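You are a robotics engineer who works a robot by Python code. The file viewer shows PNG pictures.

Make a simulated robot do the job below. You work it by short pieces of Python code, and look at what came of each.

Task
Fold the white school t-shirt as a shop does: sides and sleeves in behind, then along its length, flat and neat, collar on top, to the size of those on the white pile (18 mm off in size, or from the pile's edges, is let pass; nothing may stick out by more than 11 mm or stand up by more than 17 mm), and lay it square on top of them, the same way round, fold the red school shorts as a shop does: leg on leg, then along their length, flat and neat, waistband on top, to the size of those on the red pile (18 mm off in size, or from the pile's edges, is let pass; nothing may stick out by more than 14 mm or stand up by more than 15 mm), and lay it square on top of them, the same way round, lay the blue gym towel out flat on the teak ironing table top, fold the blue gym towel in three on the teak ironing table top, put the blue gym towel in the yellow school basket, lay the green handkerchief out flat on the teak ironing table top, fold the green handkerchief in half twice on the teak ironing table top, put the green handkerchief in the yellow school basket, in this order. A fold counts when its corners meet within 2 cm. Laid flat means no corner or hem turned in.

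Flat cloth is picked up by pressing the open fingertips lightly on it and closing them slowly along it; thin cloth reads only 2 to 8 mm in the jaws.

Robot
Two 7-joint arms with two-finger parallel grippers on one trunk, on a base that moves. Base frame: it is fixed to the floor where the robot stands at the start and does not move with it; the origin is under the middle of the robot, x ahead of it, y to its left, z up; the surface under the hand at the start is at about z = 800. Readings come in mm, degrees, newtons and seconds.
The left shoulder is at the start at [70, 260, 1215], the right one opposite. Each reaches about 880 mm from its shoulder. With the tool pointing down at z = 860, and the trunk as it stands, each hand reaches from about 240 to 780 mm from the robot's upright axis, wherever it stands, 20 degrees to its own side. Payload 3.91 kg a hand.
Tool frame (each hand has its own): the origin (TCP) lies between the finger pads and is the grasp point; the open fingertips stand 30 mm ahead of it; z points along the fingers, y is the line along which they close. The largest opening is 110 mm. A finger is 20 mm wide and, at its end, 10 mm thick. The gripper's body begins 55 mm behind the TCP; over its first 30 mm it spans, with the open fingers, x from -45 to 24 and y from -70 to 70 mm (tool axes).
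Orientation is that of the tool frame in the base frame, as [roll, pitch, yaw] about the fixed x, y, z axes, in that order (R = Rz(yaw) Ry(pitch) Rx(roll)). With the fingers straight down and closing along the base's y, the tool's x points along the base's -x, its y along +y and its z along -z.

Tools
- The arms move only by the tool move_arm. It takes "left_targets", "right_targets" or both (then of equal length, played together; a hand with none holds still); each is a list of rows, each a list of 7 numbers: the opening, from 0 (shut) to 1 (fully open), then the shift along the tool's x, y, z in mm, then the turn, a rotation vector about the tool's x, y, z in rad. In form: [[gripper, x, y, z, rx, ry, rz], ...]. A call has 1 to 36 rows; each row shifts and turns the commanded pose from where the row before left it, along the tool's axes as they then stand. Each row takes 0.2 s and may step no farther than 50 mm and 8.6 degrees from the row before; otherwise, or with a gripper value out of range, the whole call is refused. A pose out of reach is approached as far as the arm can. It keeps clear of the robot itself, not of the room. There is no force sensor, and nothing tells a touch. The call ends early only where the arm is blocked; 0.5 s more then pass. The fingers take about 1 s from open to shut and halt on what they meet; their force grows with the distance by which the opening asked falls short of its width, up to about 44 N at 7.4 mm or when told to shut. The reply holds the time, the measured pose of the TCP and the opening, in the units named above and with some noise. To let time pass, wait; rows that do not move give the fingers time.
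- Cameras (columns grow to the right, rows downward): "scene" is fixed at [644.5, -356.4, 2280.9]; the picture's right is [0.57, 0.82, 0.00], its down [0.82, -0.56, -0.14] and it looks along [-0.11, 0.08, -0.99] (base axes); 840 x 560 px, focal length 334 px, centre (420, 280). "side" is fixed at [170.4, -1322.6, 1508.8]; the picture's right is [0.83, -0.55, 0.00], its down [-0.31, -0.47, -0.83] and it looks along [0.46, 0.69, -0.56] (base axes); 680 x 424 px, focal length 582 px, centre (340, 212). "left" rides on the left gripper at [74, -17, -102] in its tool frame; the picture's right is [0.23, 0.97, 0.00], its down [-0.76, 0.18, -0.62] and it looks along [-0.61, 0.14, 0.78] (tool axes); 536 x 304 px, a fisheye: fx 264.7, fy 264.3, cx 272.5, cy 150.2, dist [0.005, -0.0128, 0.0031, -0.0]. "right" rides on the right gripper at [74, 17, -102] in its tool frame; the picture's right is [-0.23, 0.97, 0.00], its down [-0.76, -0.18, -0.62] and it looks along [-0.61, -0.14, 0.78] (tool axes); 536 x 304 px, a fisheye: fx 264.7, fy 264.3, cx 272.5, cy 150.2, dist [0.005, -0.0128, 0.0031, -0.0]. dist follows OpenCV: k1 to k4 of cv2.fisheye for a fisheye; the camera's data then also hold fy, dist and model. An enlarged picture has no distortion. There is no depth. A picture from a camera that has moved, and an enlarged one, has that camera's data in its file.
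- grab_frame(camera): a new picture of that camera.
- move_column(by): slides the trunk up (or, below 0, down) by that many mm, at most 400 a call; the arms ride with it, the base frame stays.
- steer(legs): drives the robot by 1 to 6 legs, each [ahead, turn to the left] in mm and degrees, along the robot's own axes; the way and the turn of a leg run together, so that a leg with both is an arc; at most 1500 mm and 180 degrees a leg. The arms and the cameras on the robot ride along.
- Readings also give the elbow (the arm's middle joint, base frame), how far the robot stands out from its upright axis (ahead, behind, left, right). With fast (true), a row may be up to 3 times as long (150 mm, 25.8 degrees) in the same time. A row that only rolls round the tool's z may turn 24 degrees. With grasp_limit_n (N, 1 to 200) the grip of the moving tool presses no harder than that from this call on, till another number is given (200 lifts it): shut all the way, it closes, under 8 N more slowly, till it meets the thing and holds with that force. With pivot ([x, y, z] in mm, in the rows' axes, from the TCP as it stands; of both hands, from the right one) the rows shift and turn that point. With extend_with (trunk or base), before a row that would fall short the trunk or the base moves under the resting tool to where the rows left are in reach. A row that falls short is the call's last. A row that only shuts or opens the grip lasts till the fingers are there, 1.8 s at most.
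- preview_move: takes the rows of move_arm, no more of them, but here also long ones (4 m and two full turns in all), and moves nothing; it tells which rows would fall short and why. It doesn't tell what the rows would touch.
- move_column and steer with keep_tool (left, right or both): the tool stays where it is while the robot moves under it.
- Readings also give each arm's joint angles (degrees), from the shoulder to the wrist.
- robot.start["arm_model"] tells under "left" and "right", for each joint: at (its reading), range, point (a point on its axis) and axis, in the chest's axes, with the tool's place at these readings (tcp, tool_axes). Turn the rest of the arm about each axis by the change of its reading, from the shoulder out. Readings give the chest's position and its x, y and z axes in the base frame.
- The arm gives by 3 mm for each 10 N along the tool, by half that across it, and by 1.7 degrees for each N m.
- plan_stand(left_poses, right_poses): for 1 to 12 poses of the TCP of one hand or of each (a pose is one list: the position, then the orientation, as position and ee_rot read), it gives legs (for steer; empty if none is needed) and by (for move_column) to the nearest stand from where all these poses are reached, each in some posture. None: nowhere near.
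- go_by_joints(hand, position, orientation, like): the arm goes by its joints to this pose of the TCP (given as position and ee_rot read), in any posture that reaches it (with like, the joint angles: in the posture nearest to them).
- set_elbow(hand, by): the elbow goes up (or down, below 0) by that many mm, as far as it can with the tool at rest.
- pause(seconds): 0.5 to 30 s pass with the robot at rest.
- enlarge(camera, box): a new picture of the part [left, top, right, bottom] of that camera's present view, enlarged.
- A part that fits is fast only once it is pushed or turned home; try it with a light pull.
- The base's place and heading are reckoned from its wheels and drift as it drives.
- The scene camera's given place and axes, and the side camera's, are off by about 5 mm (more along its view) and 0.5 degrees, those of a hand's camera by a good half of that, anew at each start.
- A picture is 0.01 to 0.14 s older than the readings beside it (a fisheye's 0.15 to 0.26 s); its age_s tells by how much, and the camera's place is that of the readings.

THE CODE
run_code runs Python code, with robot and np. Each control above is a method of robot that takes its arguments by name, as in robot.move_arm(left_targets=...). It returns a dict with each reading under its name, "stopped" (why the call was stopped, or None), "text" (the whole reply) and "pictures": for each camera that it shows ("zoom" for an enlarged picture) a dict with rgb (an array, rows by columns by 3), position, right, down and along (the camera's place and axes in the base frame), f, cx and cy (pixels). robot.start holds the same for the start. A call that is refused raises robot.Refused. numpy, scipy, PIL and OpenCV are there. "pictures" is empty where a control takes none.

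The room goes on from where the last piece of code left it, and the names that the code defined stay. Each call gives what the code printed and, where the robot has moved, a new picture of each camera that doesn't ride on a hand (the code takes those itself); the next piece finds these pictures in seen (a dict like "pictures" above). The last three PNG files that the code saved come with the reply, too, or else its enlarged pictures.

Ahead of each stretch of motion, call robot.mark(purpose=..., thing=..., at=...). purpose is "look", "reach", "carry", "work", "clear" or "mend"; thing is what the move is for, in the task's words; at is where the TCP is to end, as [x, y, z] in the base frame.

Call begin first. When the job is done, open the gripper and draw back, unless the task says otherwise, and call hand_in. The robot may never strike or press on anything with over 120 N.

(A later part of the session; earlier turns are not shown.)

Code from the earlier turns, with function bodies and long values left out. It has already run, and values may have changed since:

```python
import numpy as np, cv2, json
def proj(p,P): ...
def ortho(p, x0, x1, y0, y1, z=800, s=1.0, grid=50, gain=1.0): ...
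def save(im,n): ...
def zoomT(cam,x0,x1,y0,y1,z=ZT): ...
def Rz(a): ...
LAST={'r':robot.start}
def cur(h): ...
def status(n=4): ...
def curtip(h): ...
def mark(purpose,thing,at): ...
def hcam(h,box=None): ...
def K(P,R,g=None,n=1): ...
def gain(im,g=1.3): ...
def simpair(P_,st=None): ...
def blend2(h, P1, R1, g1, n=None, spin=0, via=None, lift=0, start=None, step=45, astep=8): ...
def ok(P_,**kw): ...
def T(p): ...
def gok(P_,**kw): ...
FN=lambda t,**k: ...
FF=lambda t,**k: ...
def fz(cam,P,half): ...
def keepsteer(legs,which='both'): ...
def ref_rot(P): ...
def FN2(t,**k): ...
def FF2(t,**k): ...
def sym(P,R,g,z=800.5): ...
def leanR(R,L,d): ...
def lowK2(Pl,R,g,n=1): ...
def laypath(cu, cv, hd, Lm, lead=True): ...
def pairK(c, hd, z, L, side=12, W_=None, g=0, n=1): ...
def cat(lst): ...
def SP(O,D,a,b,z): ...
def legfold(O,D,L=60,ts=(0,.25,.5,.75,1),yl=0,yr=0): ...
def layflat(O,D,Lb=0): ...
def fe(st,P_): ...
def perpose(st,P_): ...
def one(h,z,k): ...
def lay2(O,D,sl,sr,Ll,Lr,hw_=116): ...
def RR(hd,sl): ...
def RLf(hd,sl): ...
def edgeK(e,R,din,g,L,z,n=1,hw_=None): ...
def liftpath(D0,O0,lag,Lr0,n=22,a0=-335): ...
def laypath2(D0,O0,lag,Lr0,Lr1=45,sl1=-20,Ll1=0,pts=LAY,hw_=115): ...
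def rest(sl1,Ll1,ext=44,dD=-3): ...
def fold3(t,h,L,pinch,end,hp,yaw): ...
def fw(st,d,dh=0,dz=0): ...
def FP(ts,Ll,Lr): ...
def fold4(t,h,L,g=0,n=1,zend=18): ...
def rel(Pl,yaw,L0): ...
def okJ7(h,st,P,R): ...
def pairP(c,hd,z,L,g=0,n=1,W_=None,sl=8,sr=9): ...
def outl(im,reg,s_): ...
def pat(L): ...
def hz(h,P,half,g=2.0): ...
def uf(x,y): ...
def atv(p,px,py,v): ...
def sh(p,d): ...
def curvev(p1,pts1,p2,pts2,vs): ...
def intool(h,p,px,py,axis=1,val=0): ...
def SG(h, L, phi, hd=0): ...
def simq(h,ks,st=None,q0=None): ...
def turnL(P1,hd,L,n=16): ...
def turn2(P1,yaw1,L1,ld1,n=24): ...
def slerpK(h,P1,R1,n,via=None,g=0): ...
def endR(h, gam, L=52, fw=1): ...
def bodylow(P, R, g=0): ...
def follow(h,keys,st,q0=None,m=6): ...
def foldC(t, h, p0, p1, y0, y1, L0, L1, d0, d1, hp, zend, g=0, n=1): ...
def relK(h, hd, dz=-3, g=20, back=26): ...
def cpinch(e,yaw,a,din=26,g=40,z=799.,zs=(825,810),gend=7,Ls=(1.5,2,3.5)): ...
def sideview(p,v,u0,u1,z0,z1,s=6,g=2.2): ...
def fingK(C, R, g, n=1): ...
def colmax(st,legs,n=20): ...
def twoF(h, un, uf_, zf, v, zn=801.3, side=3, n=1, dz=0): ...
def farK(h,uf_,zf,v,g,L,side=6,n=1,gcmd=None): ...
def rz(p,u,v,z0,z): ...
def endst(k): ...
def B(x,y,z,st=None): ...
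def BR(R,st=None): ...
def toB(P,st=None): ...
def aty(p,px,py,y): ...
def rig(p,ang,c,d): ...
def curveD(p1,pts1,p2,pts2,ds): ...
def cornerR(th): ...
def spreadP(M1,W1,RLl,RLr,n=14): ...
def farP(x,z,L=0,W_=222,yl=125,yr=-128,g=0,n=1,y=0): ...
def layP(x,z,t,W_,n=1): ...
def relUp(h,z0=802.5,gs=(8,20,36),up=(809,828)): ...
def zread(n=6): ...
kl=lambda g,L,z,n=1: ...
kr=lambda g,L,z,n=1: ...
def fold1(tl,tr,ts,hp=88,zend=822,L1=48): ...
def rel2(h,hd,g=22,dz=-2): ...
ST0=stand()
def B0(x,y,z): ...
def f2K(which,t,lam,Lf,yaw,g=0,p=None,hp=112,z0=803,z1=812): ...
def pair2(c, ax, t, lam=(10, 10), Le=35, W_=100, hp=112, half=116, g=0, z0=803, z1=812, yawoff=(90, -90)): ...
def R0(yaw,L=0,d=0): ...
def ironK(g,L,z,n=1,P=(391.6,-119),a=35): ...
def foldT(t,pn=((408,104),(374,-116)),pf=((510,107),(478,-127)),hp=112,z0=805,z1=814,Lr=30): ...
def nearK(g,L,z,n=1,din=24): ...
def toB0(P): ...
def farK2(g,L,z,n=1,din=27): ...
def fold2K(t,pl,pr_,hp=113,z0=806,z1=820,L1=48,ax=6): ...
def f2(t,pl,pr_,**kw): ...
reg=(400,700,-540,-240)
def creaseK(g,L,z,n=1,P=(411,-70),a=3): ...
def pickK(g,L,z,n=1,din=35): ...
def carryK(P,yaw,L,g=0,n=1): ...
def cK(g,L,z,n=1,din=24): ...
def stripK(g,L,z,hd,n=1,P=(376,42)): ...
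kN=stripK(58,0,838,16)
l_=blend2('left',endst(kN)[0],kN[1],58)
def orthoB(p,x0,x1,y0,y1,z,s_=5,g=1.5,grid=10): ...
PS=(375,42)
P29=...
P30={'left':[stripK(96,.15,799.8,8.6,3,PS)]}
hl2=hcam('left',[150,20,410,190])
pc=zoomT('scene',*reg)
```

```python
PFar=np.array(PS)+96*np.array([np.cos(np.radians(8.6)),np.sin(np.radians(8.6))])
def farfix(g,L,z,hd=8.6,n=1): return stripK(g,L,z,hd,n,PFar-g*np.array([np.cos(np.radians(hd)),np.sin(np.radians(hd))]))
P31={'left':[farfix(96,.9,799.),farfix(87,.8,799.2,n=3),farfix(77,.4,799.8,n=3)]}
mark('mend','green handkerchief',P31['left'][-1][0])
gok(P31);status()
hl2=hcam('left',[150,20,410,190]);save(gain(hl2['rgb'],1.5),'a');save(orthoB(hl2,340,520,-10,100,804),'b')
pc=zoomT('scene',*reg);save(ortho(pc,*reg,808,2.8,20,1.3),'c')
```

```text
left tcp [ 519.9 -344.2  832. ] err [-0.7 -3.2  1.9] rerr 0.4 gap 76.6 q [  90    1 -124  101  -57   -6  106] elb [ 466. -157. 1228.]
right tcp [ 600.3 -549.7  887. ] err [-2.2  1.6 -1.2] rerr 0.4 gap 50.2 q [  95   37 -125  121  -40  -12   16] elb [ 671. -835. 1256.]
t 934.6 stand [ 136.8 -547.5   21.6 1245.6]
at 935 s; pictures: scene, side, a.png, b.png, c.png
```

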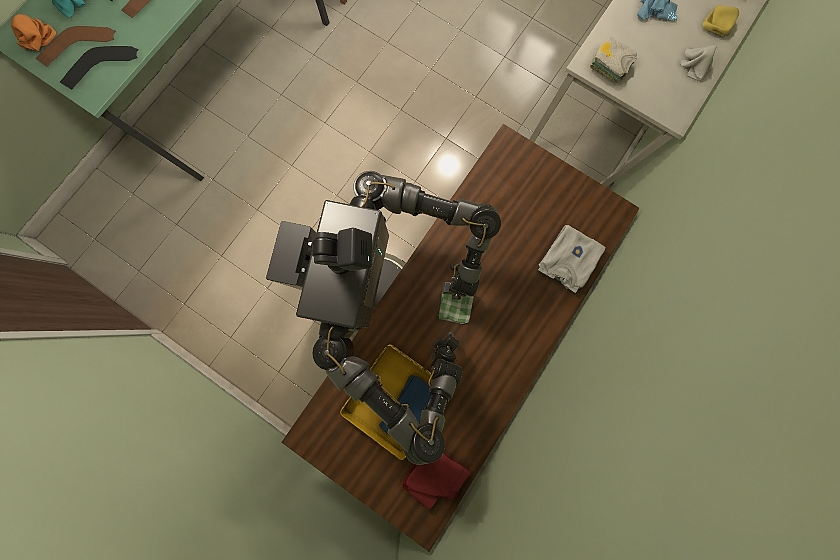

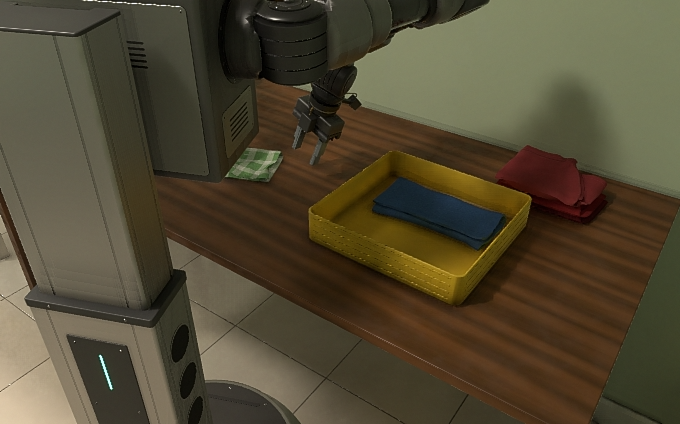

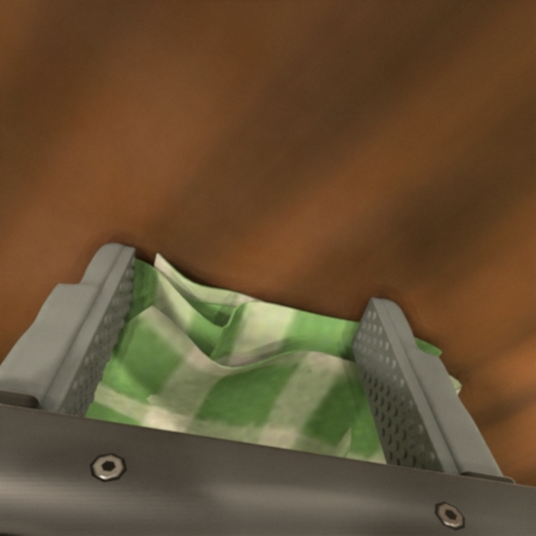

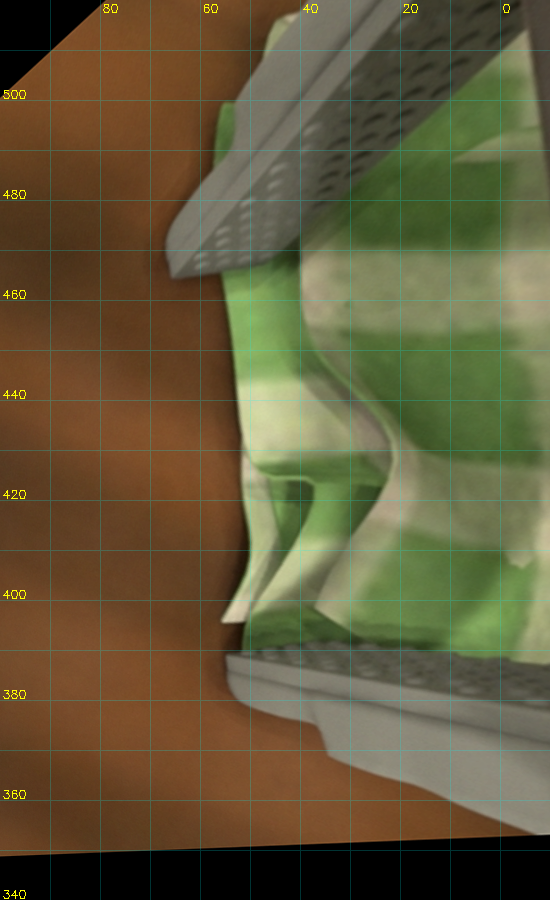

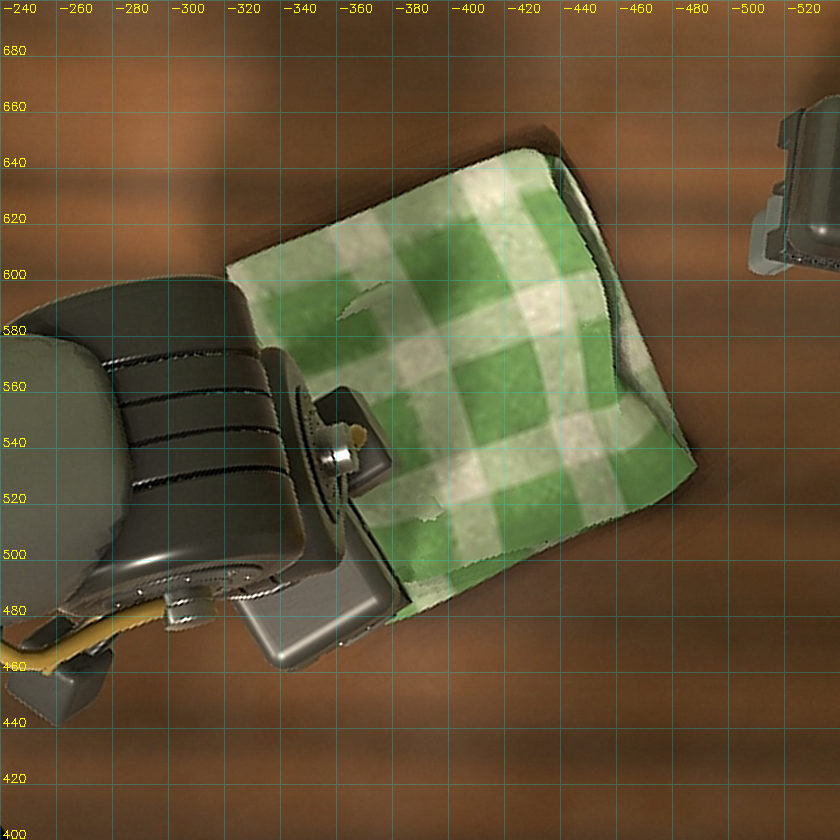

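```python
def tiltfar(g,L,z,hd=8.6,n=1): return lowK2(B0(*PFar,z+10*np.sin(np.radians(L))),R0(hd+90,L,hd+180),g,n)
gok({'left':[tiltfar(77,3,800.3,n=1),tiltfar(77,8,800.3,n=2),tiltfar(77,8,800.3,n=2)]});status()
hl2=hcam('left',[150,20,410,190]);save(gain(hl2['rgb'],1.5),'a');save(orthoB(hl2,340,520,-10,100,804),'b')
```

```text
left tcp [ 521.8 -340.6  838. ] err [-2.9 -2.   1.2] rerr 0.6 gap 76.6 q [  90    3 -122   96  -56    4  100] elb [ 464. -146. 1229.]
right tcp [ 600.7 -549.8  886.8] err [-1.8  1.5 -1.4] rerr 0.4 gap 50.2 q [  95   37 -125  121  -40  -12   16] elb [ 671. -835. 1256.]
t 935.7 stand [ 137.3 -547.7   21.6 1245.6]
at 936 s; pictures: scene, side, a.png, b.png
```

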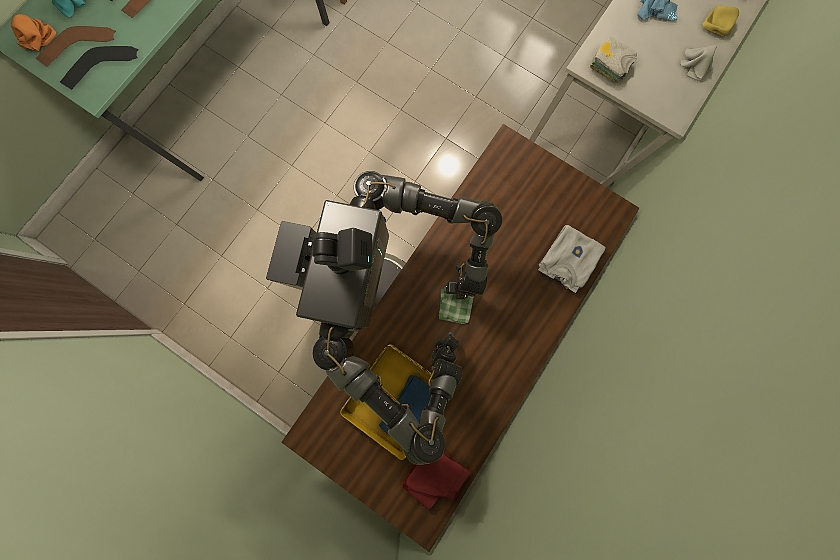

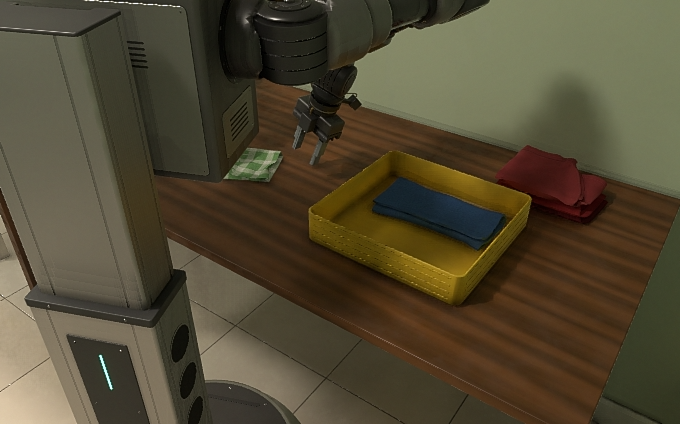

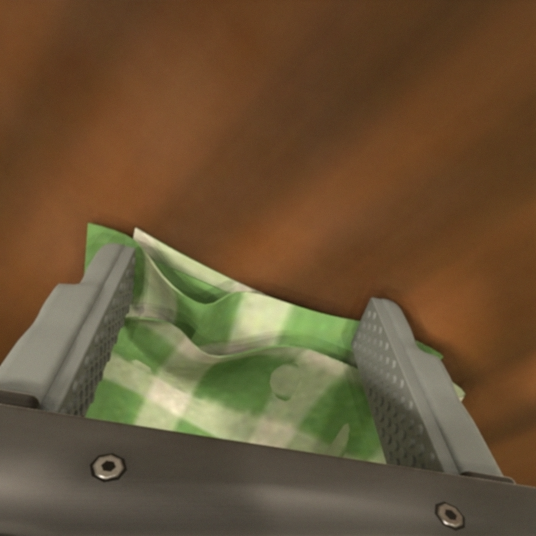

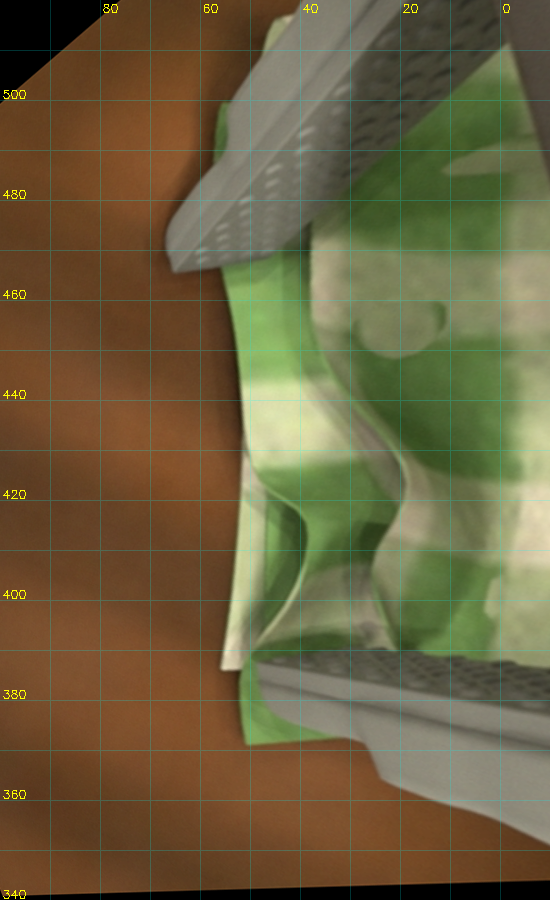

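```python
P32={'left':[tiltfar(92,6,800.3,n=2),tiltfar(92,1.5,800.3,n=1),farfix(92,.9,799.,n=2),farfix(78,.9,799.,n=4)]}
mark('mend','green handkerchief',P32['left'][-1][0])
gok(P32);status()
hl2=hcam('left',[150,20,410,190]);i1=orthoB(hl2,340,520,-10,100,804)
gok({'left':[tiltfar(78,3,800.3,n=1),tiltfar(78,8,800.3,n=2),tiltfar(78,8,800.3,n=1)]})
hl2=hcam('left',[150,20,410,190]);save(gain(hl2['rgb'],1.5),'a');save(np.hstack([i1,orthoB(hl2,340,520,-10,100,804)]),'b')
```

```text
left tcp [ 517.3 -343.6  831.9] err [-2.7 -2.2  2.1] rerr 0.6 gap 76.8 q [  89    1 -124  101  -56   -8  106] elb [ 462. -157. 1229.]
right tcp [ 600.3 -549.8  887. ] err [-2.2  1.4 -1.2] rerr 0.4 gap 50.2 q [  94   36 -125  120  -39  -13   15] elb [ 670. -832. 1259.]
t 937.9 stand [ 135.3 -547.4   21.6 1254. ]
at 939 s; pictures: scene, side, a.png, b.png
```

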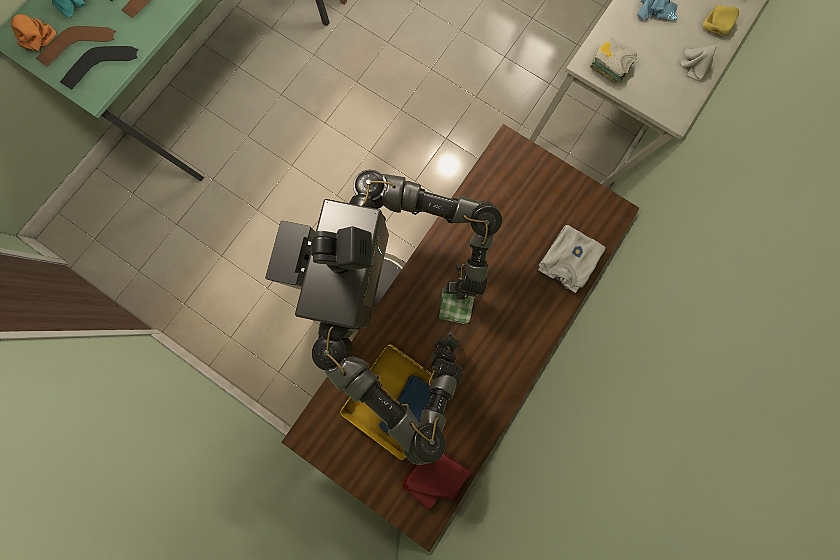

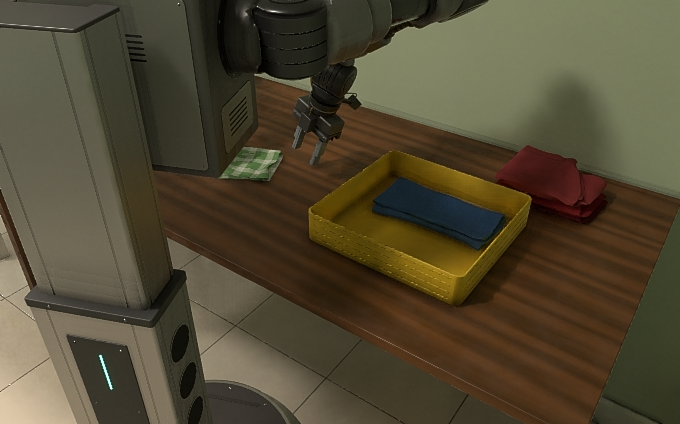

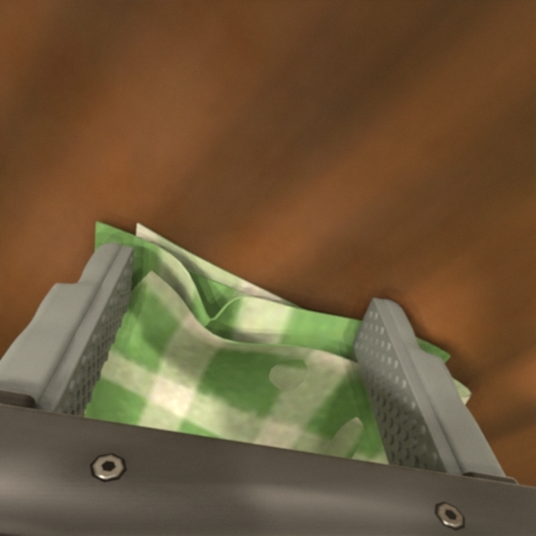

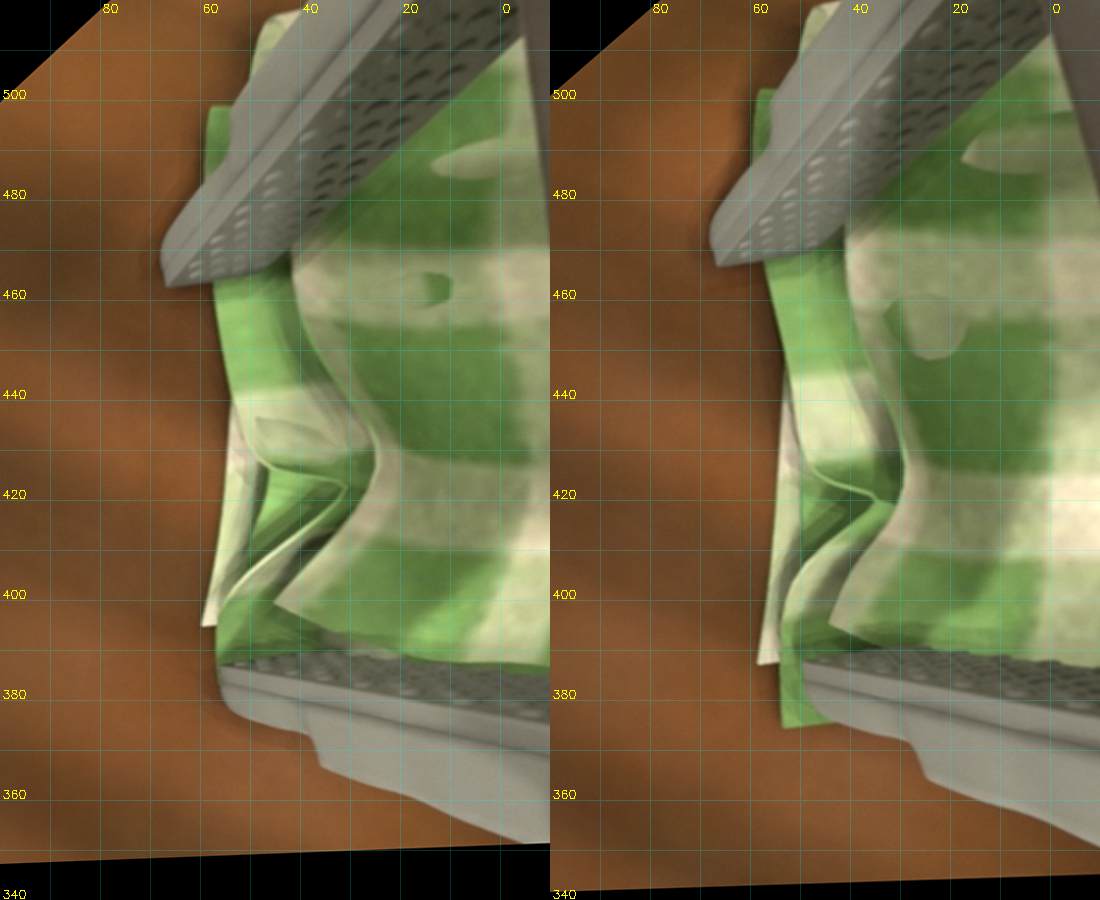

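```python
P33={'left':[tiltfar(78,6,812,n=1),stripK(76,1.7,822,2.5,2,(383,44))]}
mark('mend','green handkerchief',stripK(76,1.7,800,2.5,2,(383,44))[0])
gok(P33);status()
def lk(name='b',box=[150,20,410,190]):
    global hl2
    hl2=hcam('left',box);return orthoB(hl2,340,530,-10,100,804)
im=lk();save(gain(hl2['rgb'],1.5),'a');save(im,'b')
```

```text
left tcp [ 510.8 -350.3  854.2] err [-0.9 -0.4  0.8] rerr 0.6 gap 76.2 q [  91    1 -123  105  -58   -9  104] elb [ 466. -158. 1246.]
right tcp [ 600.8 -549.3  886.9] err [-1.7  2.  -1.3] rerr 0.4 gap 50.2 q [  94   36 -125  120  -39  -13   15] elb [ 670. -832. 1259.]
t 940.1 stand [ 136.4 -546.3   21.6 1255.1]
at 940 s; pictures: scene, side, a.png, b.png
```

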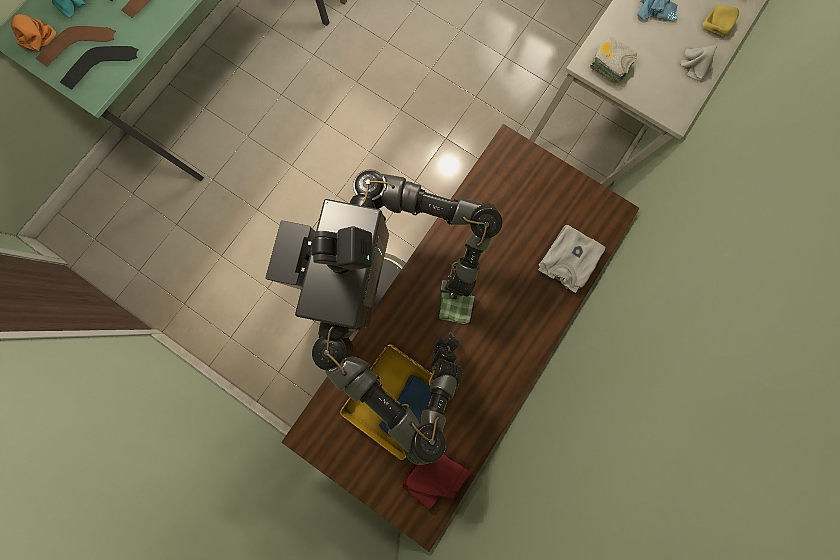

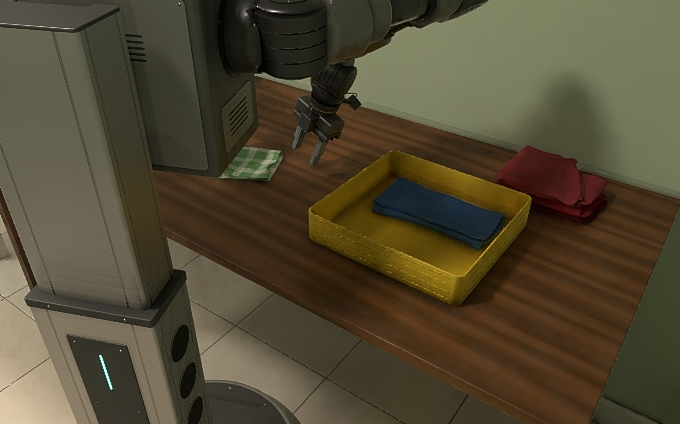

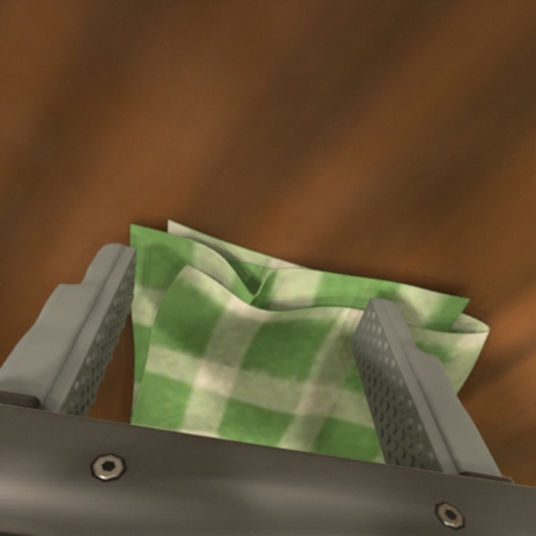

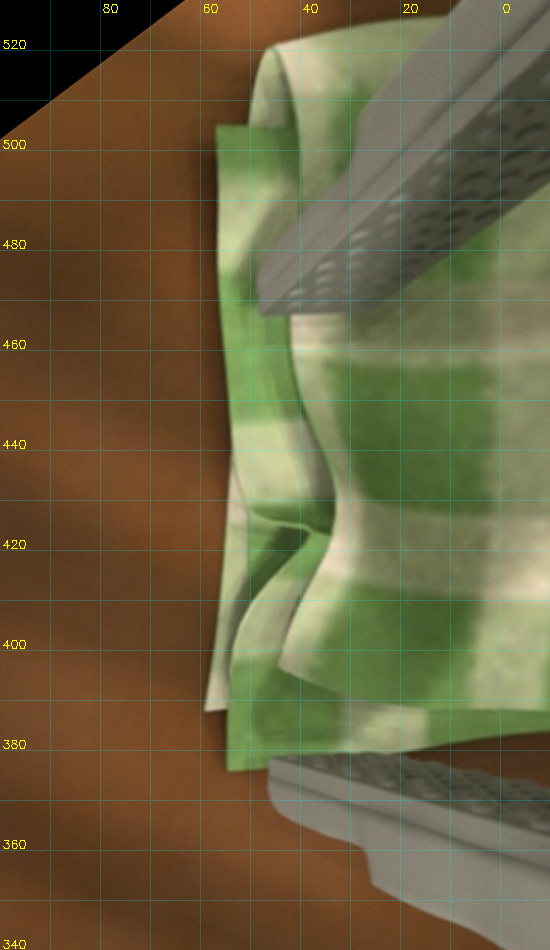

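```python
PFar=np.array([383,44])+76*np.array([np.cos(np.radians(2.5)),np.sin(np.radians(2.5))])+[0,-2]
P34={'left':[farfix(75,1.7,808,1.2),farfix(75,1.7,798.8,1.2,2),farfix(62,2.0,798.8,1.2,4)]}
gok(P34);status();i1=lk()
gok({'left':[tiltfar(62,3,801,1.2,1),tiltfar(62,10,801,1.2,2),tiltfar(62,10,801,1.2,1)]})
i2=lk();save(gain(hl2['rgb'],1.5),'a');save(np.hstack([i1,i2]),'b')
```

```text
left tcp [ 517.2 -349.7  832.3] err [-1.2 -1.5  2.1] rerr 0.3 gap 61.2 q [  89    0 -125  101  -56   -9  101] elb [ 467. -165. 1232.]
right tcp [ 600.3 -550.   887. ] err [-2.2  1.3 -1.2] rerr 0.4 gap 50.2 q [  93   36 -125  120  -39  -13   15] elb [ 670. -832. 1259.]
t 941.8 stand [ 135.3 -546.2   21.6 1255.5]
at 943 s; pictures: scene, side, a.png, b.png
```

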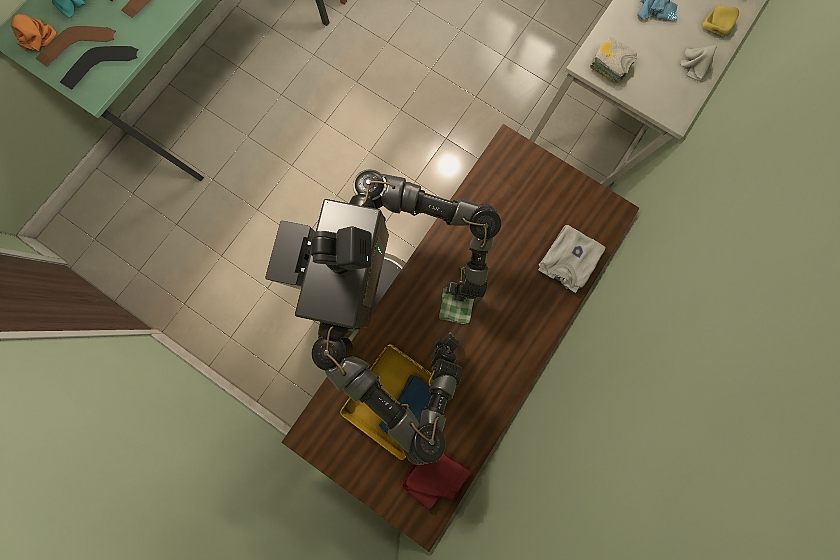

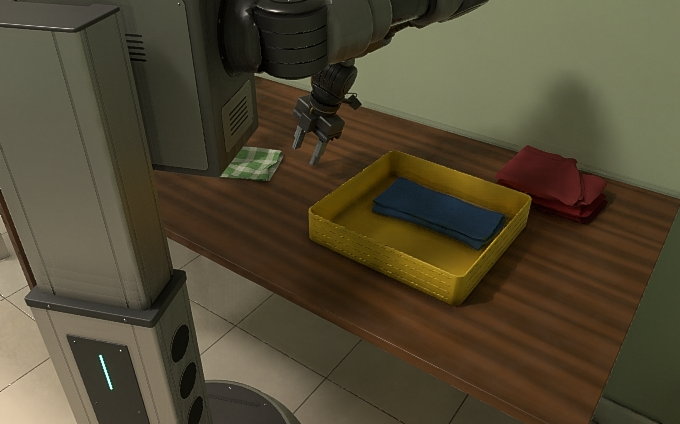

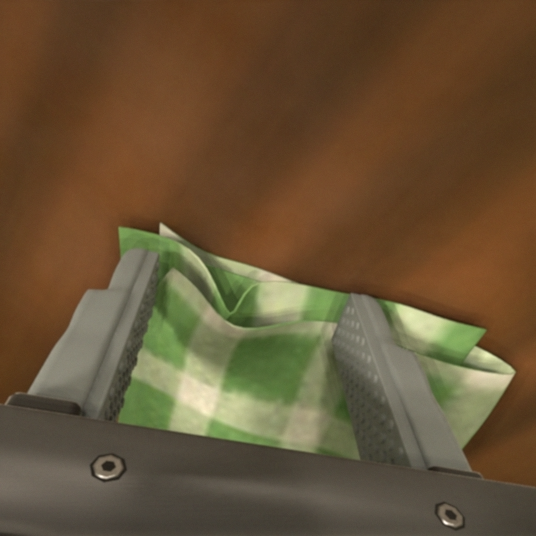

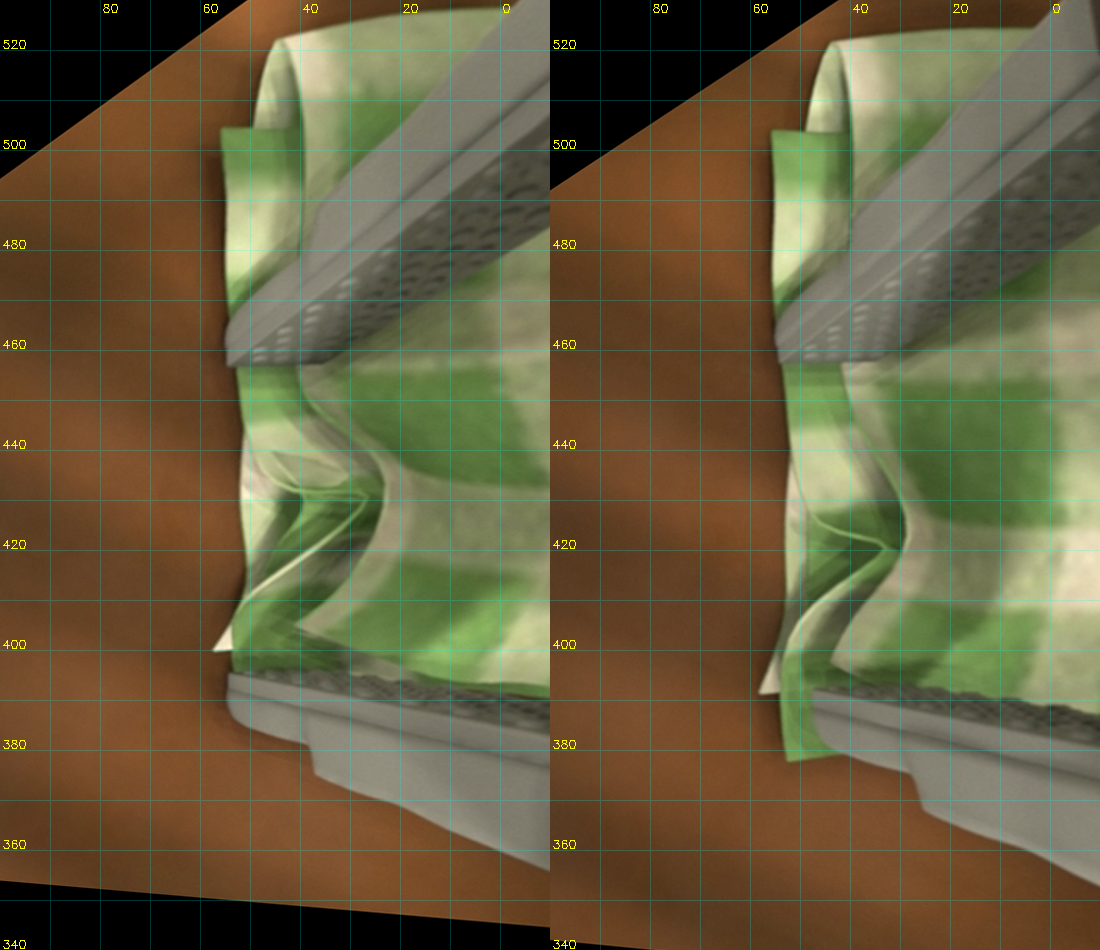

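```python
PS=np.array([407.,45.5])
def pin2(g,L,z,hd,n=1):
    # near pad fixed at PS with height z; L<0 puts the far finger lower
    d=np.array([np.cos(np.radians(hd)),np.sin(np.radians(hd))]);R=R0(hd+90,abs(L),hd if L>0 else hd+180)
    return K(B0(*(PS+d*g/2),z+g/2*np.sin(np.radians(L))),R,g,n)
P35={'left':[tiltfar(62,8,815,1.2,1),pin2(64,-1,824,10.4,2),pin2(64,-1,808,10.4,1),pin2(64,-1,800.6,10.4,2)]}
mark('mend','green handkerchief',P35['left'][-1][0])
gok(P35);status();i1=lk()
gok({'left':[pin2(72,-.9,800.6,9.3,3)]});status();print(LAST['r']['left_ee_rot'] if 'left_ee_rot' in LAST['r'] else [k for k in LAST['r']])
i2=lk();save(gain(hl2['rgb'],1.5),'a');save(np.hstack([i1,i2]),'b')
```

```text
left tcp [ 527.7 -340.1  832.9] err [ 0.6 -2.6  2.9] rerr 0.6 gap 63.0 q [  88    2 -123   97  -56   -6  105] elb [ 460. -153. 1227.]
right tcp [ 600.4 -550.   886.9] err [-2.1  1.3 -1.3] rerr 0.4 gap 50.2 q [  93   36 -125  120  -38  -13   14] elb [ 671. -831. 1255.]
t 944.7 stand [ 136.2 -546.4   21.6 1260.7]
left tcp [ 529.5 -337.1  832.7] err [-1.3 -1.   2.7] rerr 0.4 gap 71.8 q [  88    2 -124   97  -56   -5  103] elb [ 462. -151. 1231.]
right tcp [ 599.7 -550.3  886.2] err [-2.8  1.  -2. ] rerr 0.4 gap 50.2 q [  93   36 -125  120  -38  -13   14] elb [ 671. -831. 1255.]
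t 945.6 stand [ 135.7 -546.6   21.6 1260.7]
[-179.2, 0.4, 141.7]
at 946 s; pictures: scene, side, a.png, b.png
```

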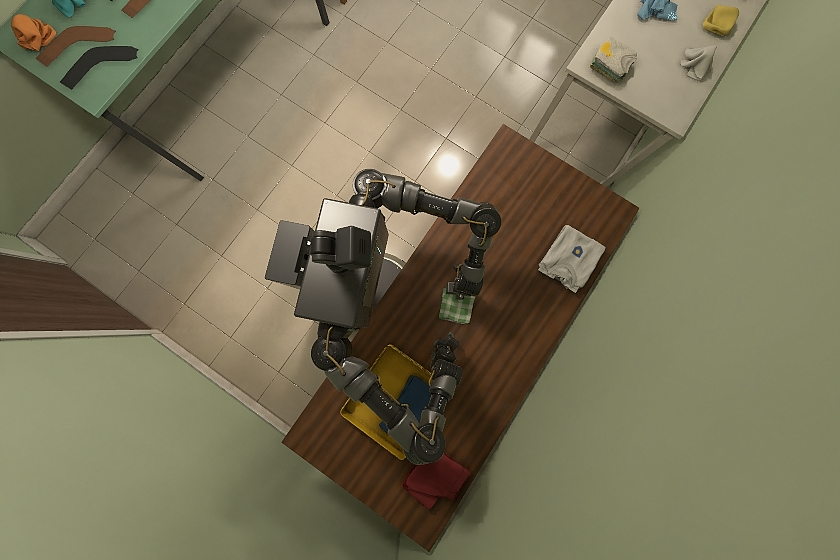

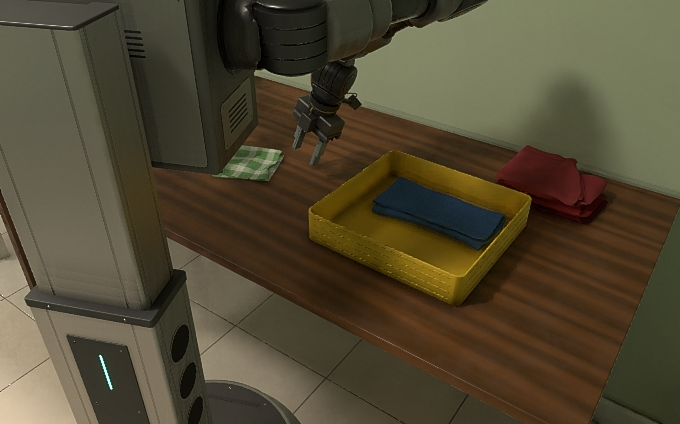

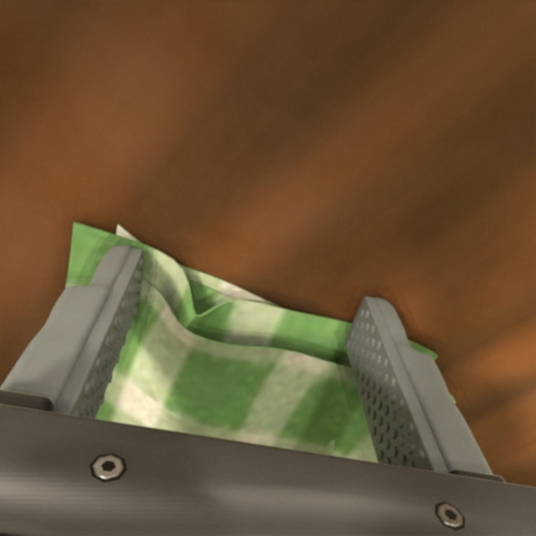

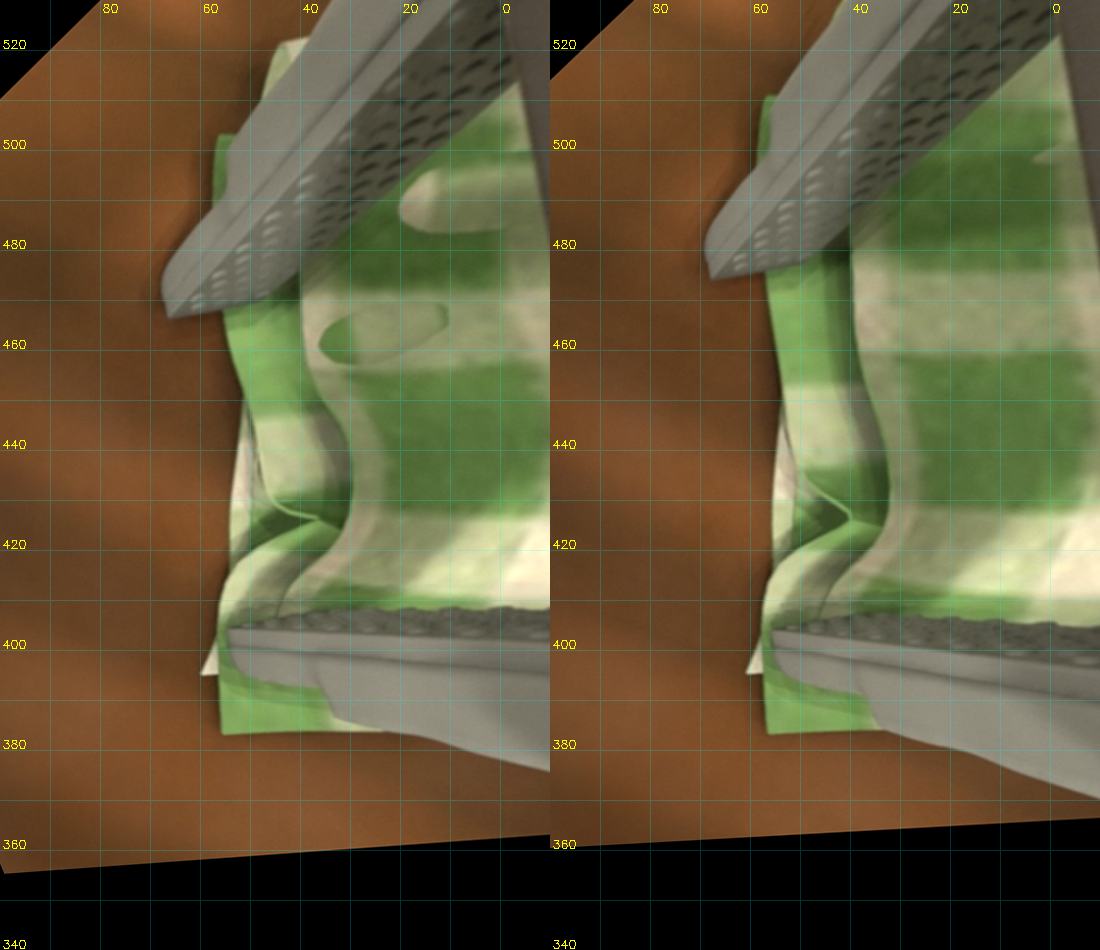

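```python
gok({'left':[pin2(80,-.8,800.6,8.4,3)]});i1=lk()
gok({'left':[pin2(86,-.7,800.6,7.8,3)]});status()
i2=lk();save(gain(hl2['rgb'],1.5),'a');save(np.hstack([i1,i2]),'b')
pc=zoomT('scene',*reg);save(ortho(pc,*reg,808,2.8,20,1.3),'c')
```

```text
left tcp [ 536.1 -335.5  832.1] err [-1.2 -2.   2. ] rerr 0.3 gap 85.7 q [  88    1 -124   95  -56   -4  100] elb [ 464. -153. 1234.]
right tcp [ 600.1 -550.2  886.1] err [-2.4  1.1 -2.1] rerr 0.4 gap 50.2 q [  93   36 -125  120  -38  -13   14] elb [ 671. -831. 1255.]
t 948.6 stand [ 136.3 -546.4   21.6 1260.6]
at 949 s; pictures: scene, side, a.png, b.png, c.png
```

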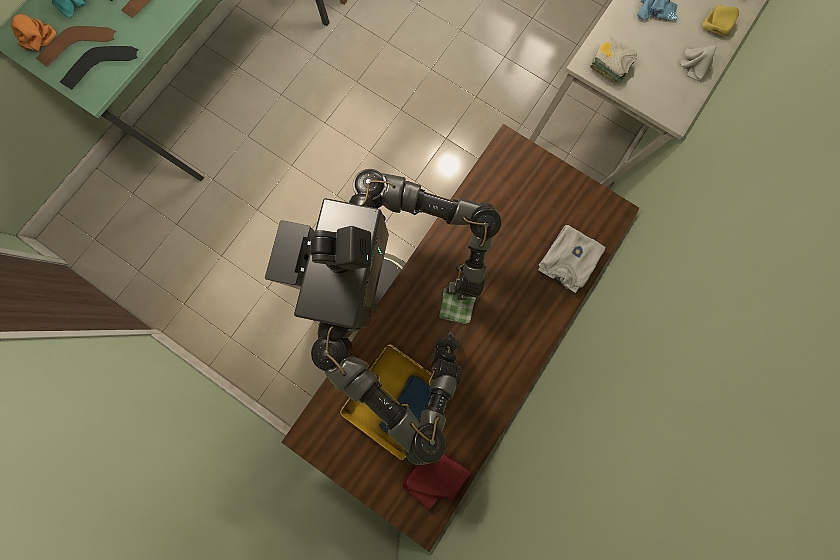

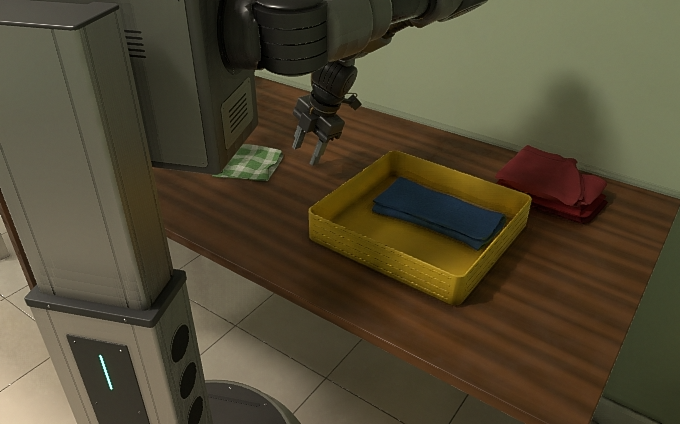

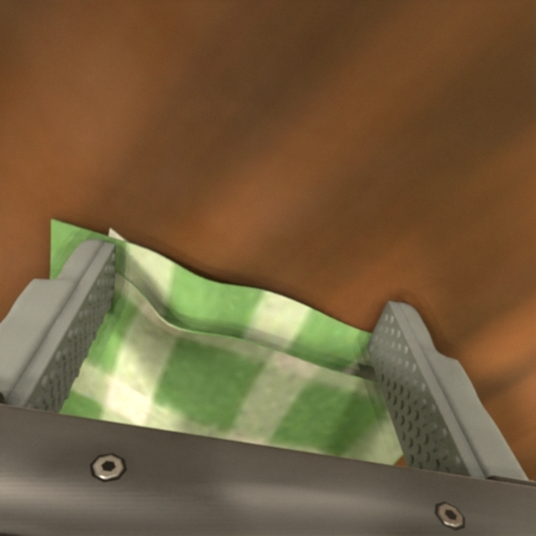

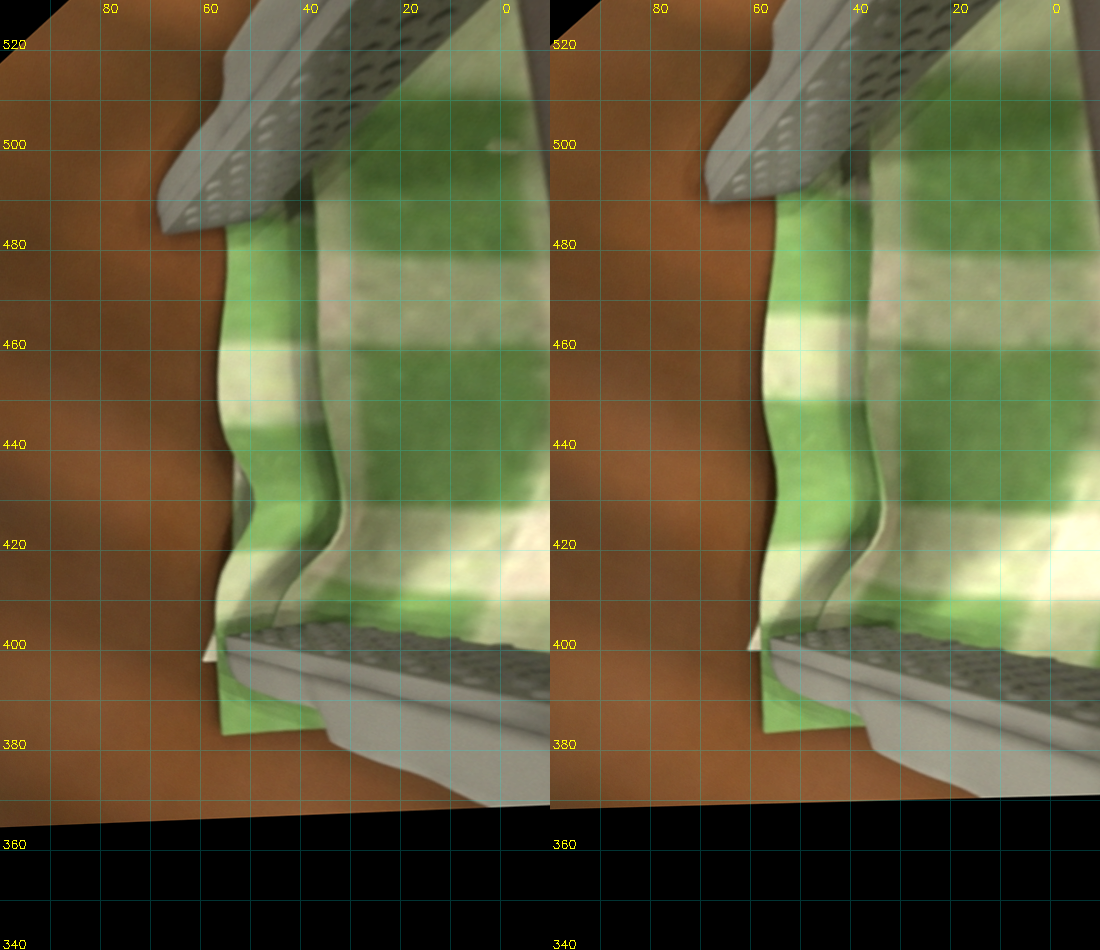

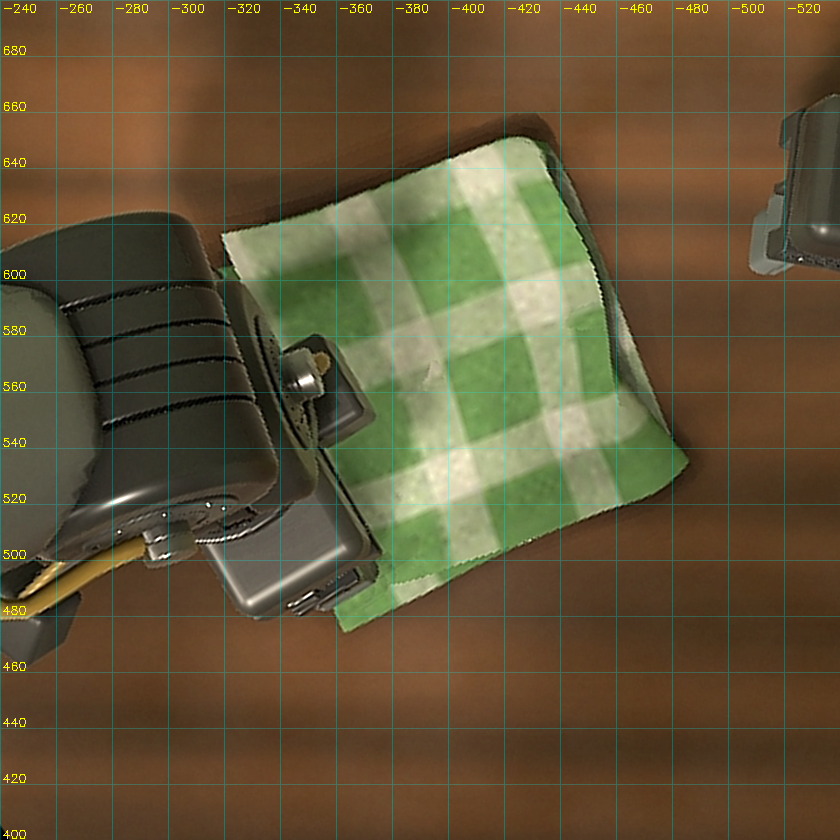

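```python
def aK(g,L,z,n=1,xin=404.5,y=47,hd=2):
    # inner (far) pad fixed at xin; z is the outer finger's height
    d=np.array([np.cos(np.radians(hd)),np.sin(np.radians(hd))])
    return lowK2(B0(*(np.array([xin,y])-d*g),z+10*np.sin(np.radians(L))),R0(hd+90,L,hd),g,n)
P36={'left':[pin2(86,-.7,812,7.8,1),pin2(80,0,826,6,1),aK(40,3,828,2),aK(30,4,816,1)]}
mark('mend','green handkerchief',aK(0,4,800)[0])
gok(P36);status()
i2=lk();save(gain(hl2['rgb'],1.5),'a');save(i2,'b')
```

```text
left tcp [ 480.4 -360.4  846.5] err [-0.6  0.8 -1.2] rerr 0.3 gap 29.7 q [  89   -1 -124  110  -60  -16  110] elb [ 468. -171. 1239.]
right tcp [ 599.9 -548.8  885.8] err [-2.6  2.5 -2.4] rerr 0.4 gap 50.2 q [  92   36 -125  120  -38  -13   14] elb [ 670. -830. 1258.]
t 950.1 stand [ 136.4 -545.5   21.6 1262.1]
at 950 s; pictures: scene, side, a.png, b.png
```

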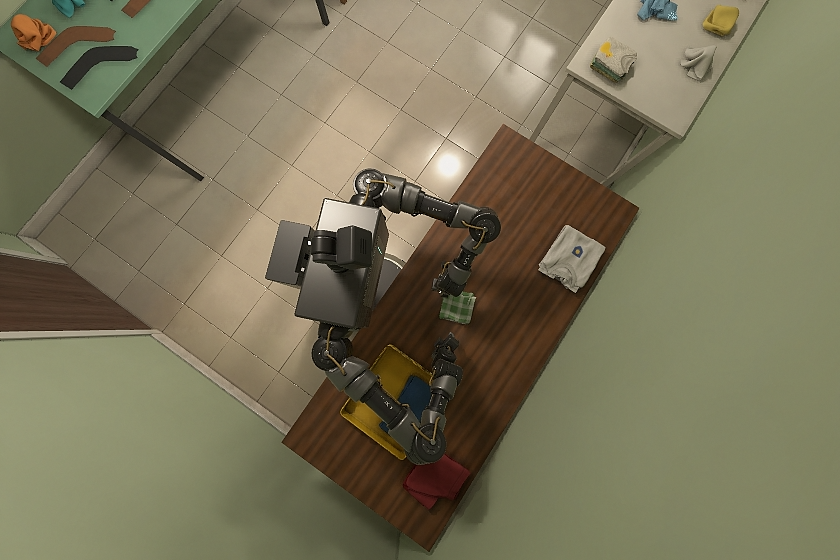

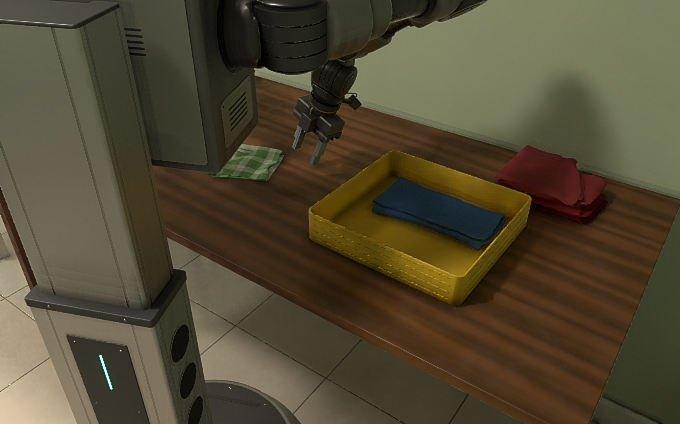

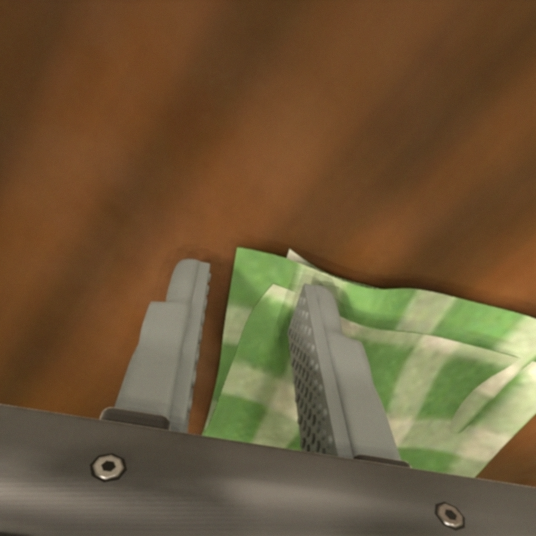

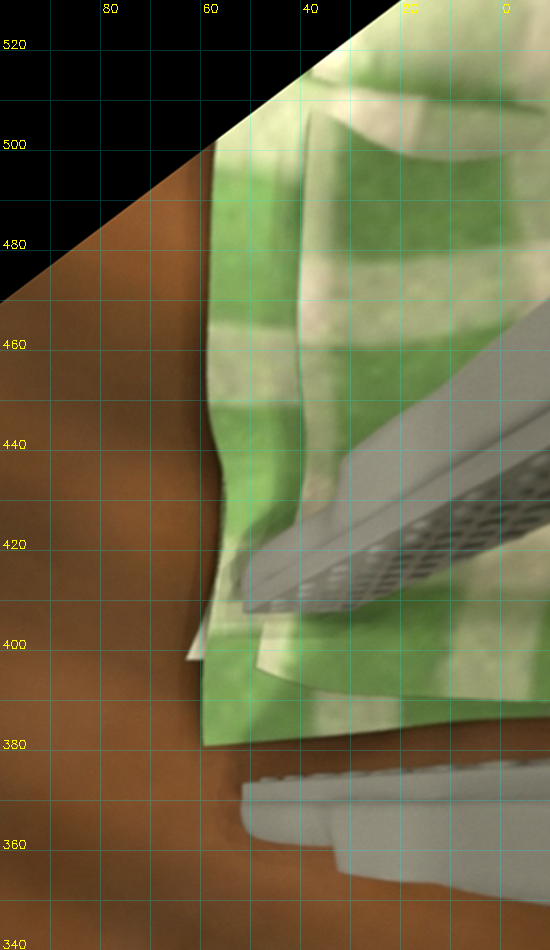

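```python
ak=lambda g,L,z,n=1,**k:aK(g,L,z,n,y=49,**k)
gok({'left':[ak(29,4.5,805),ak(29,4.5,798.3,2),ak(12,6,798.8,5)]});status()
hl2=hcam('left',[225,70,325,165]);save(gain(hl2['rgb'],1.6),'a')
```

```text
left tcp [ 486.5 -356.4  833.6] err [-1.  -0.3  3.3] rerr 0.6 gap 11.2 q [  87   -1 -125  108  -59  -19  109] elb [ 467. -170. 1225.]
right tcp [ 599.6 -550.9  886.9] err [-2.9  0.4 -1.3] rerr 0.4 gap 50.2 q [  92   36 -125  120  -38  -13   14] elb [ 670. -830. 1258.]
t 952.7 stand [ 135.7 -546.5   21.6 1262.6]
at 953 s; pictures: scene, side, a.png
```

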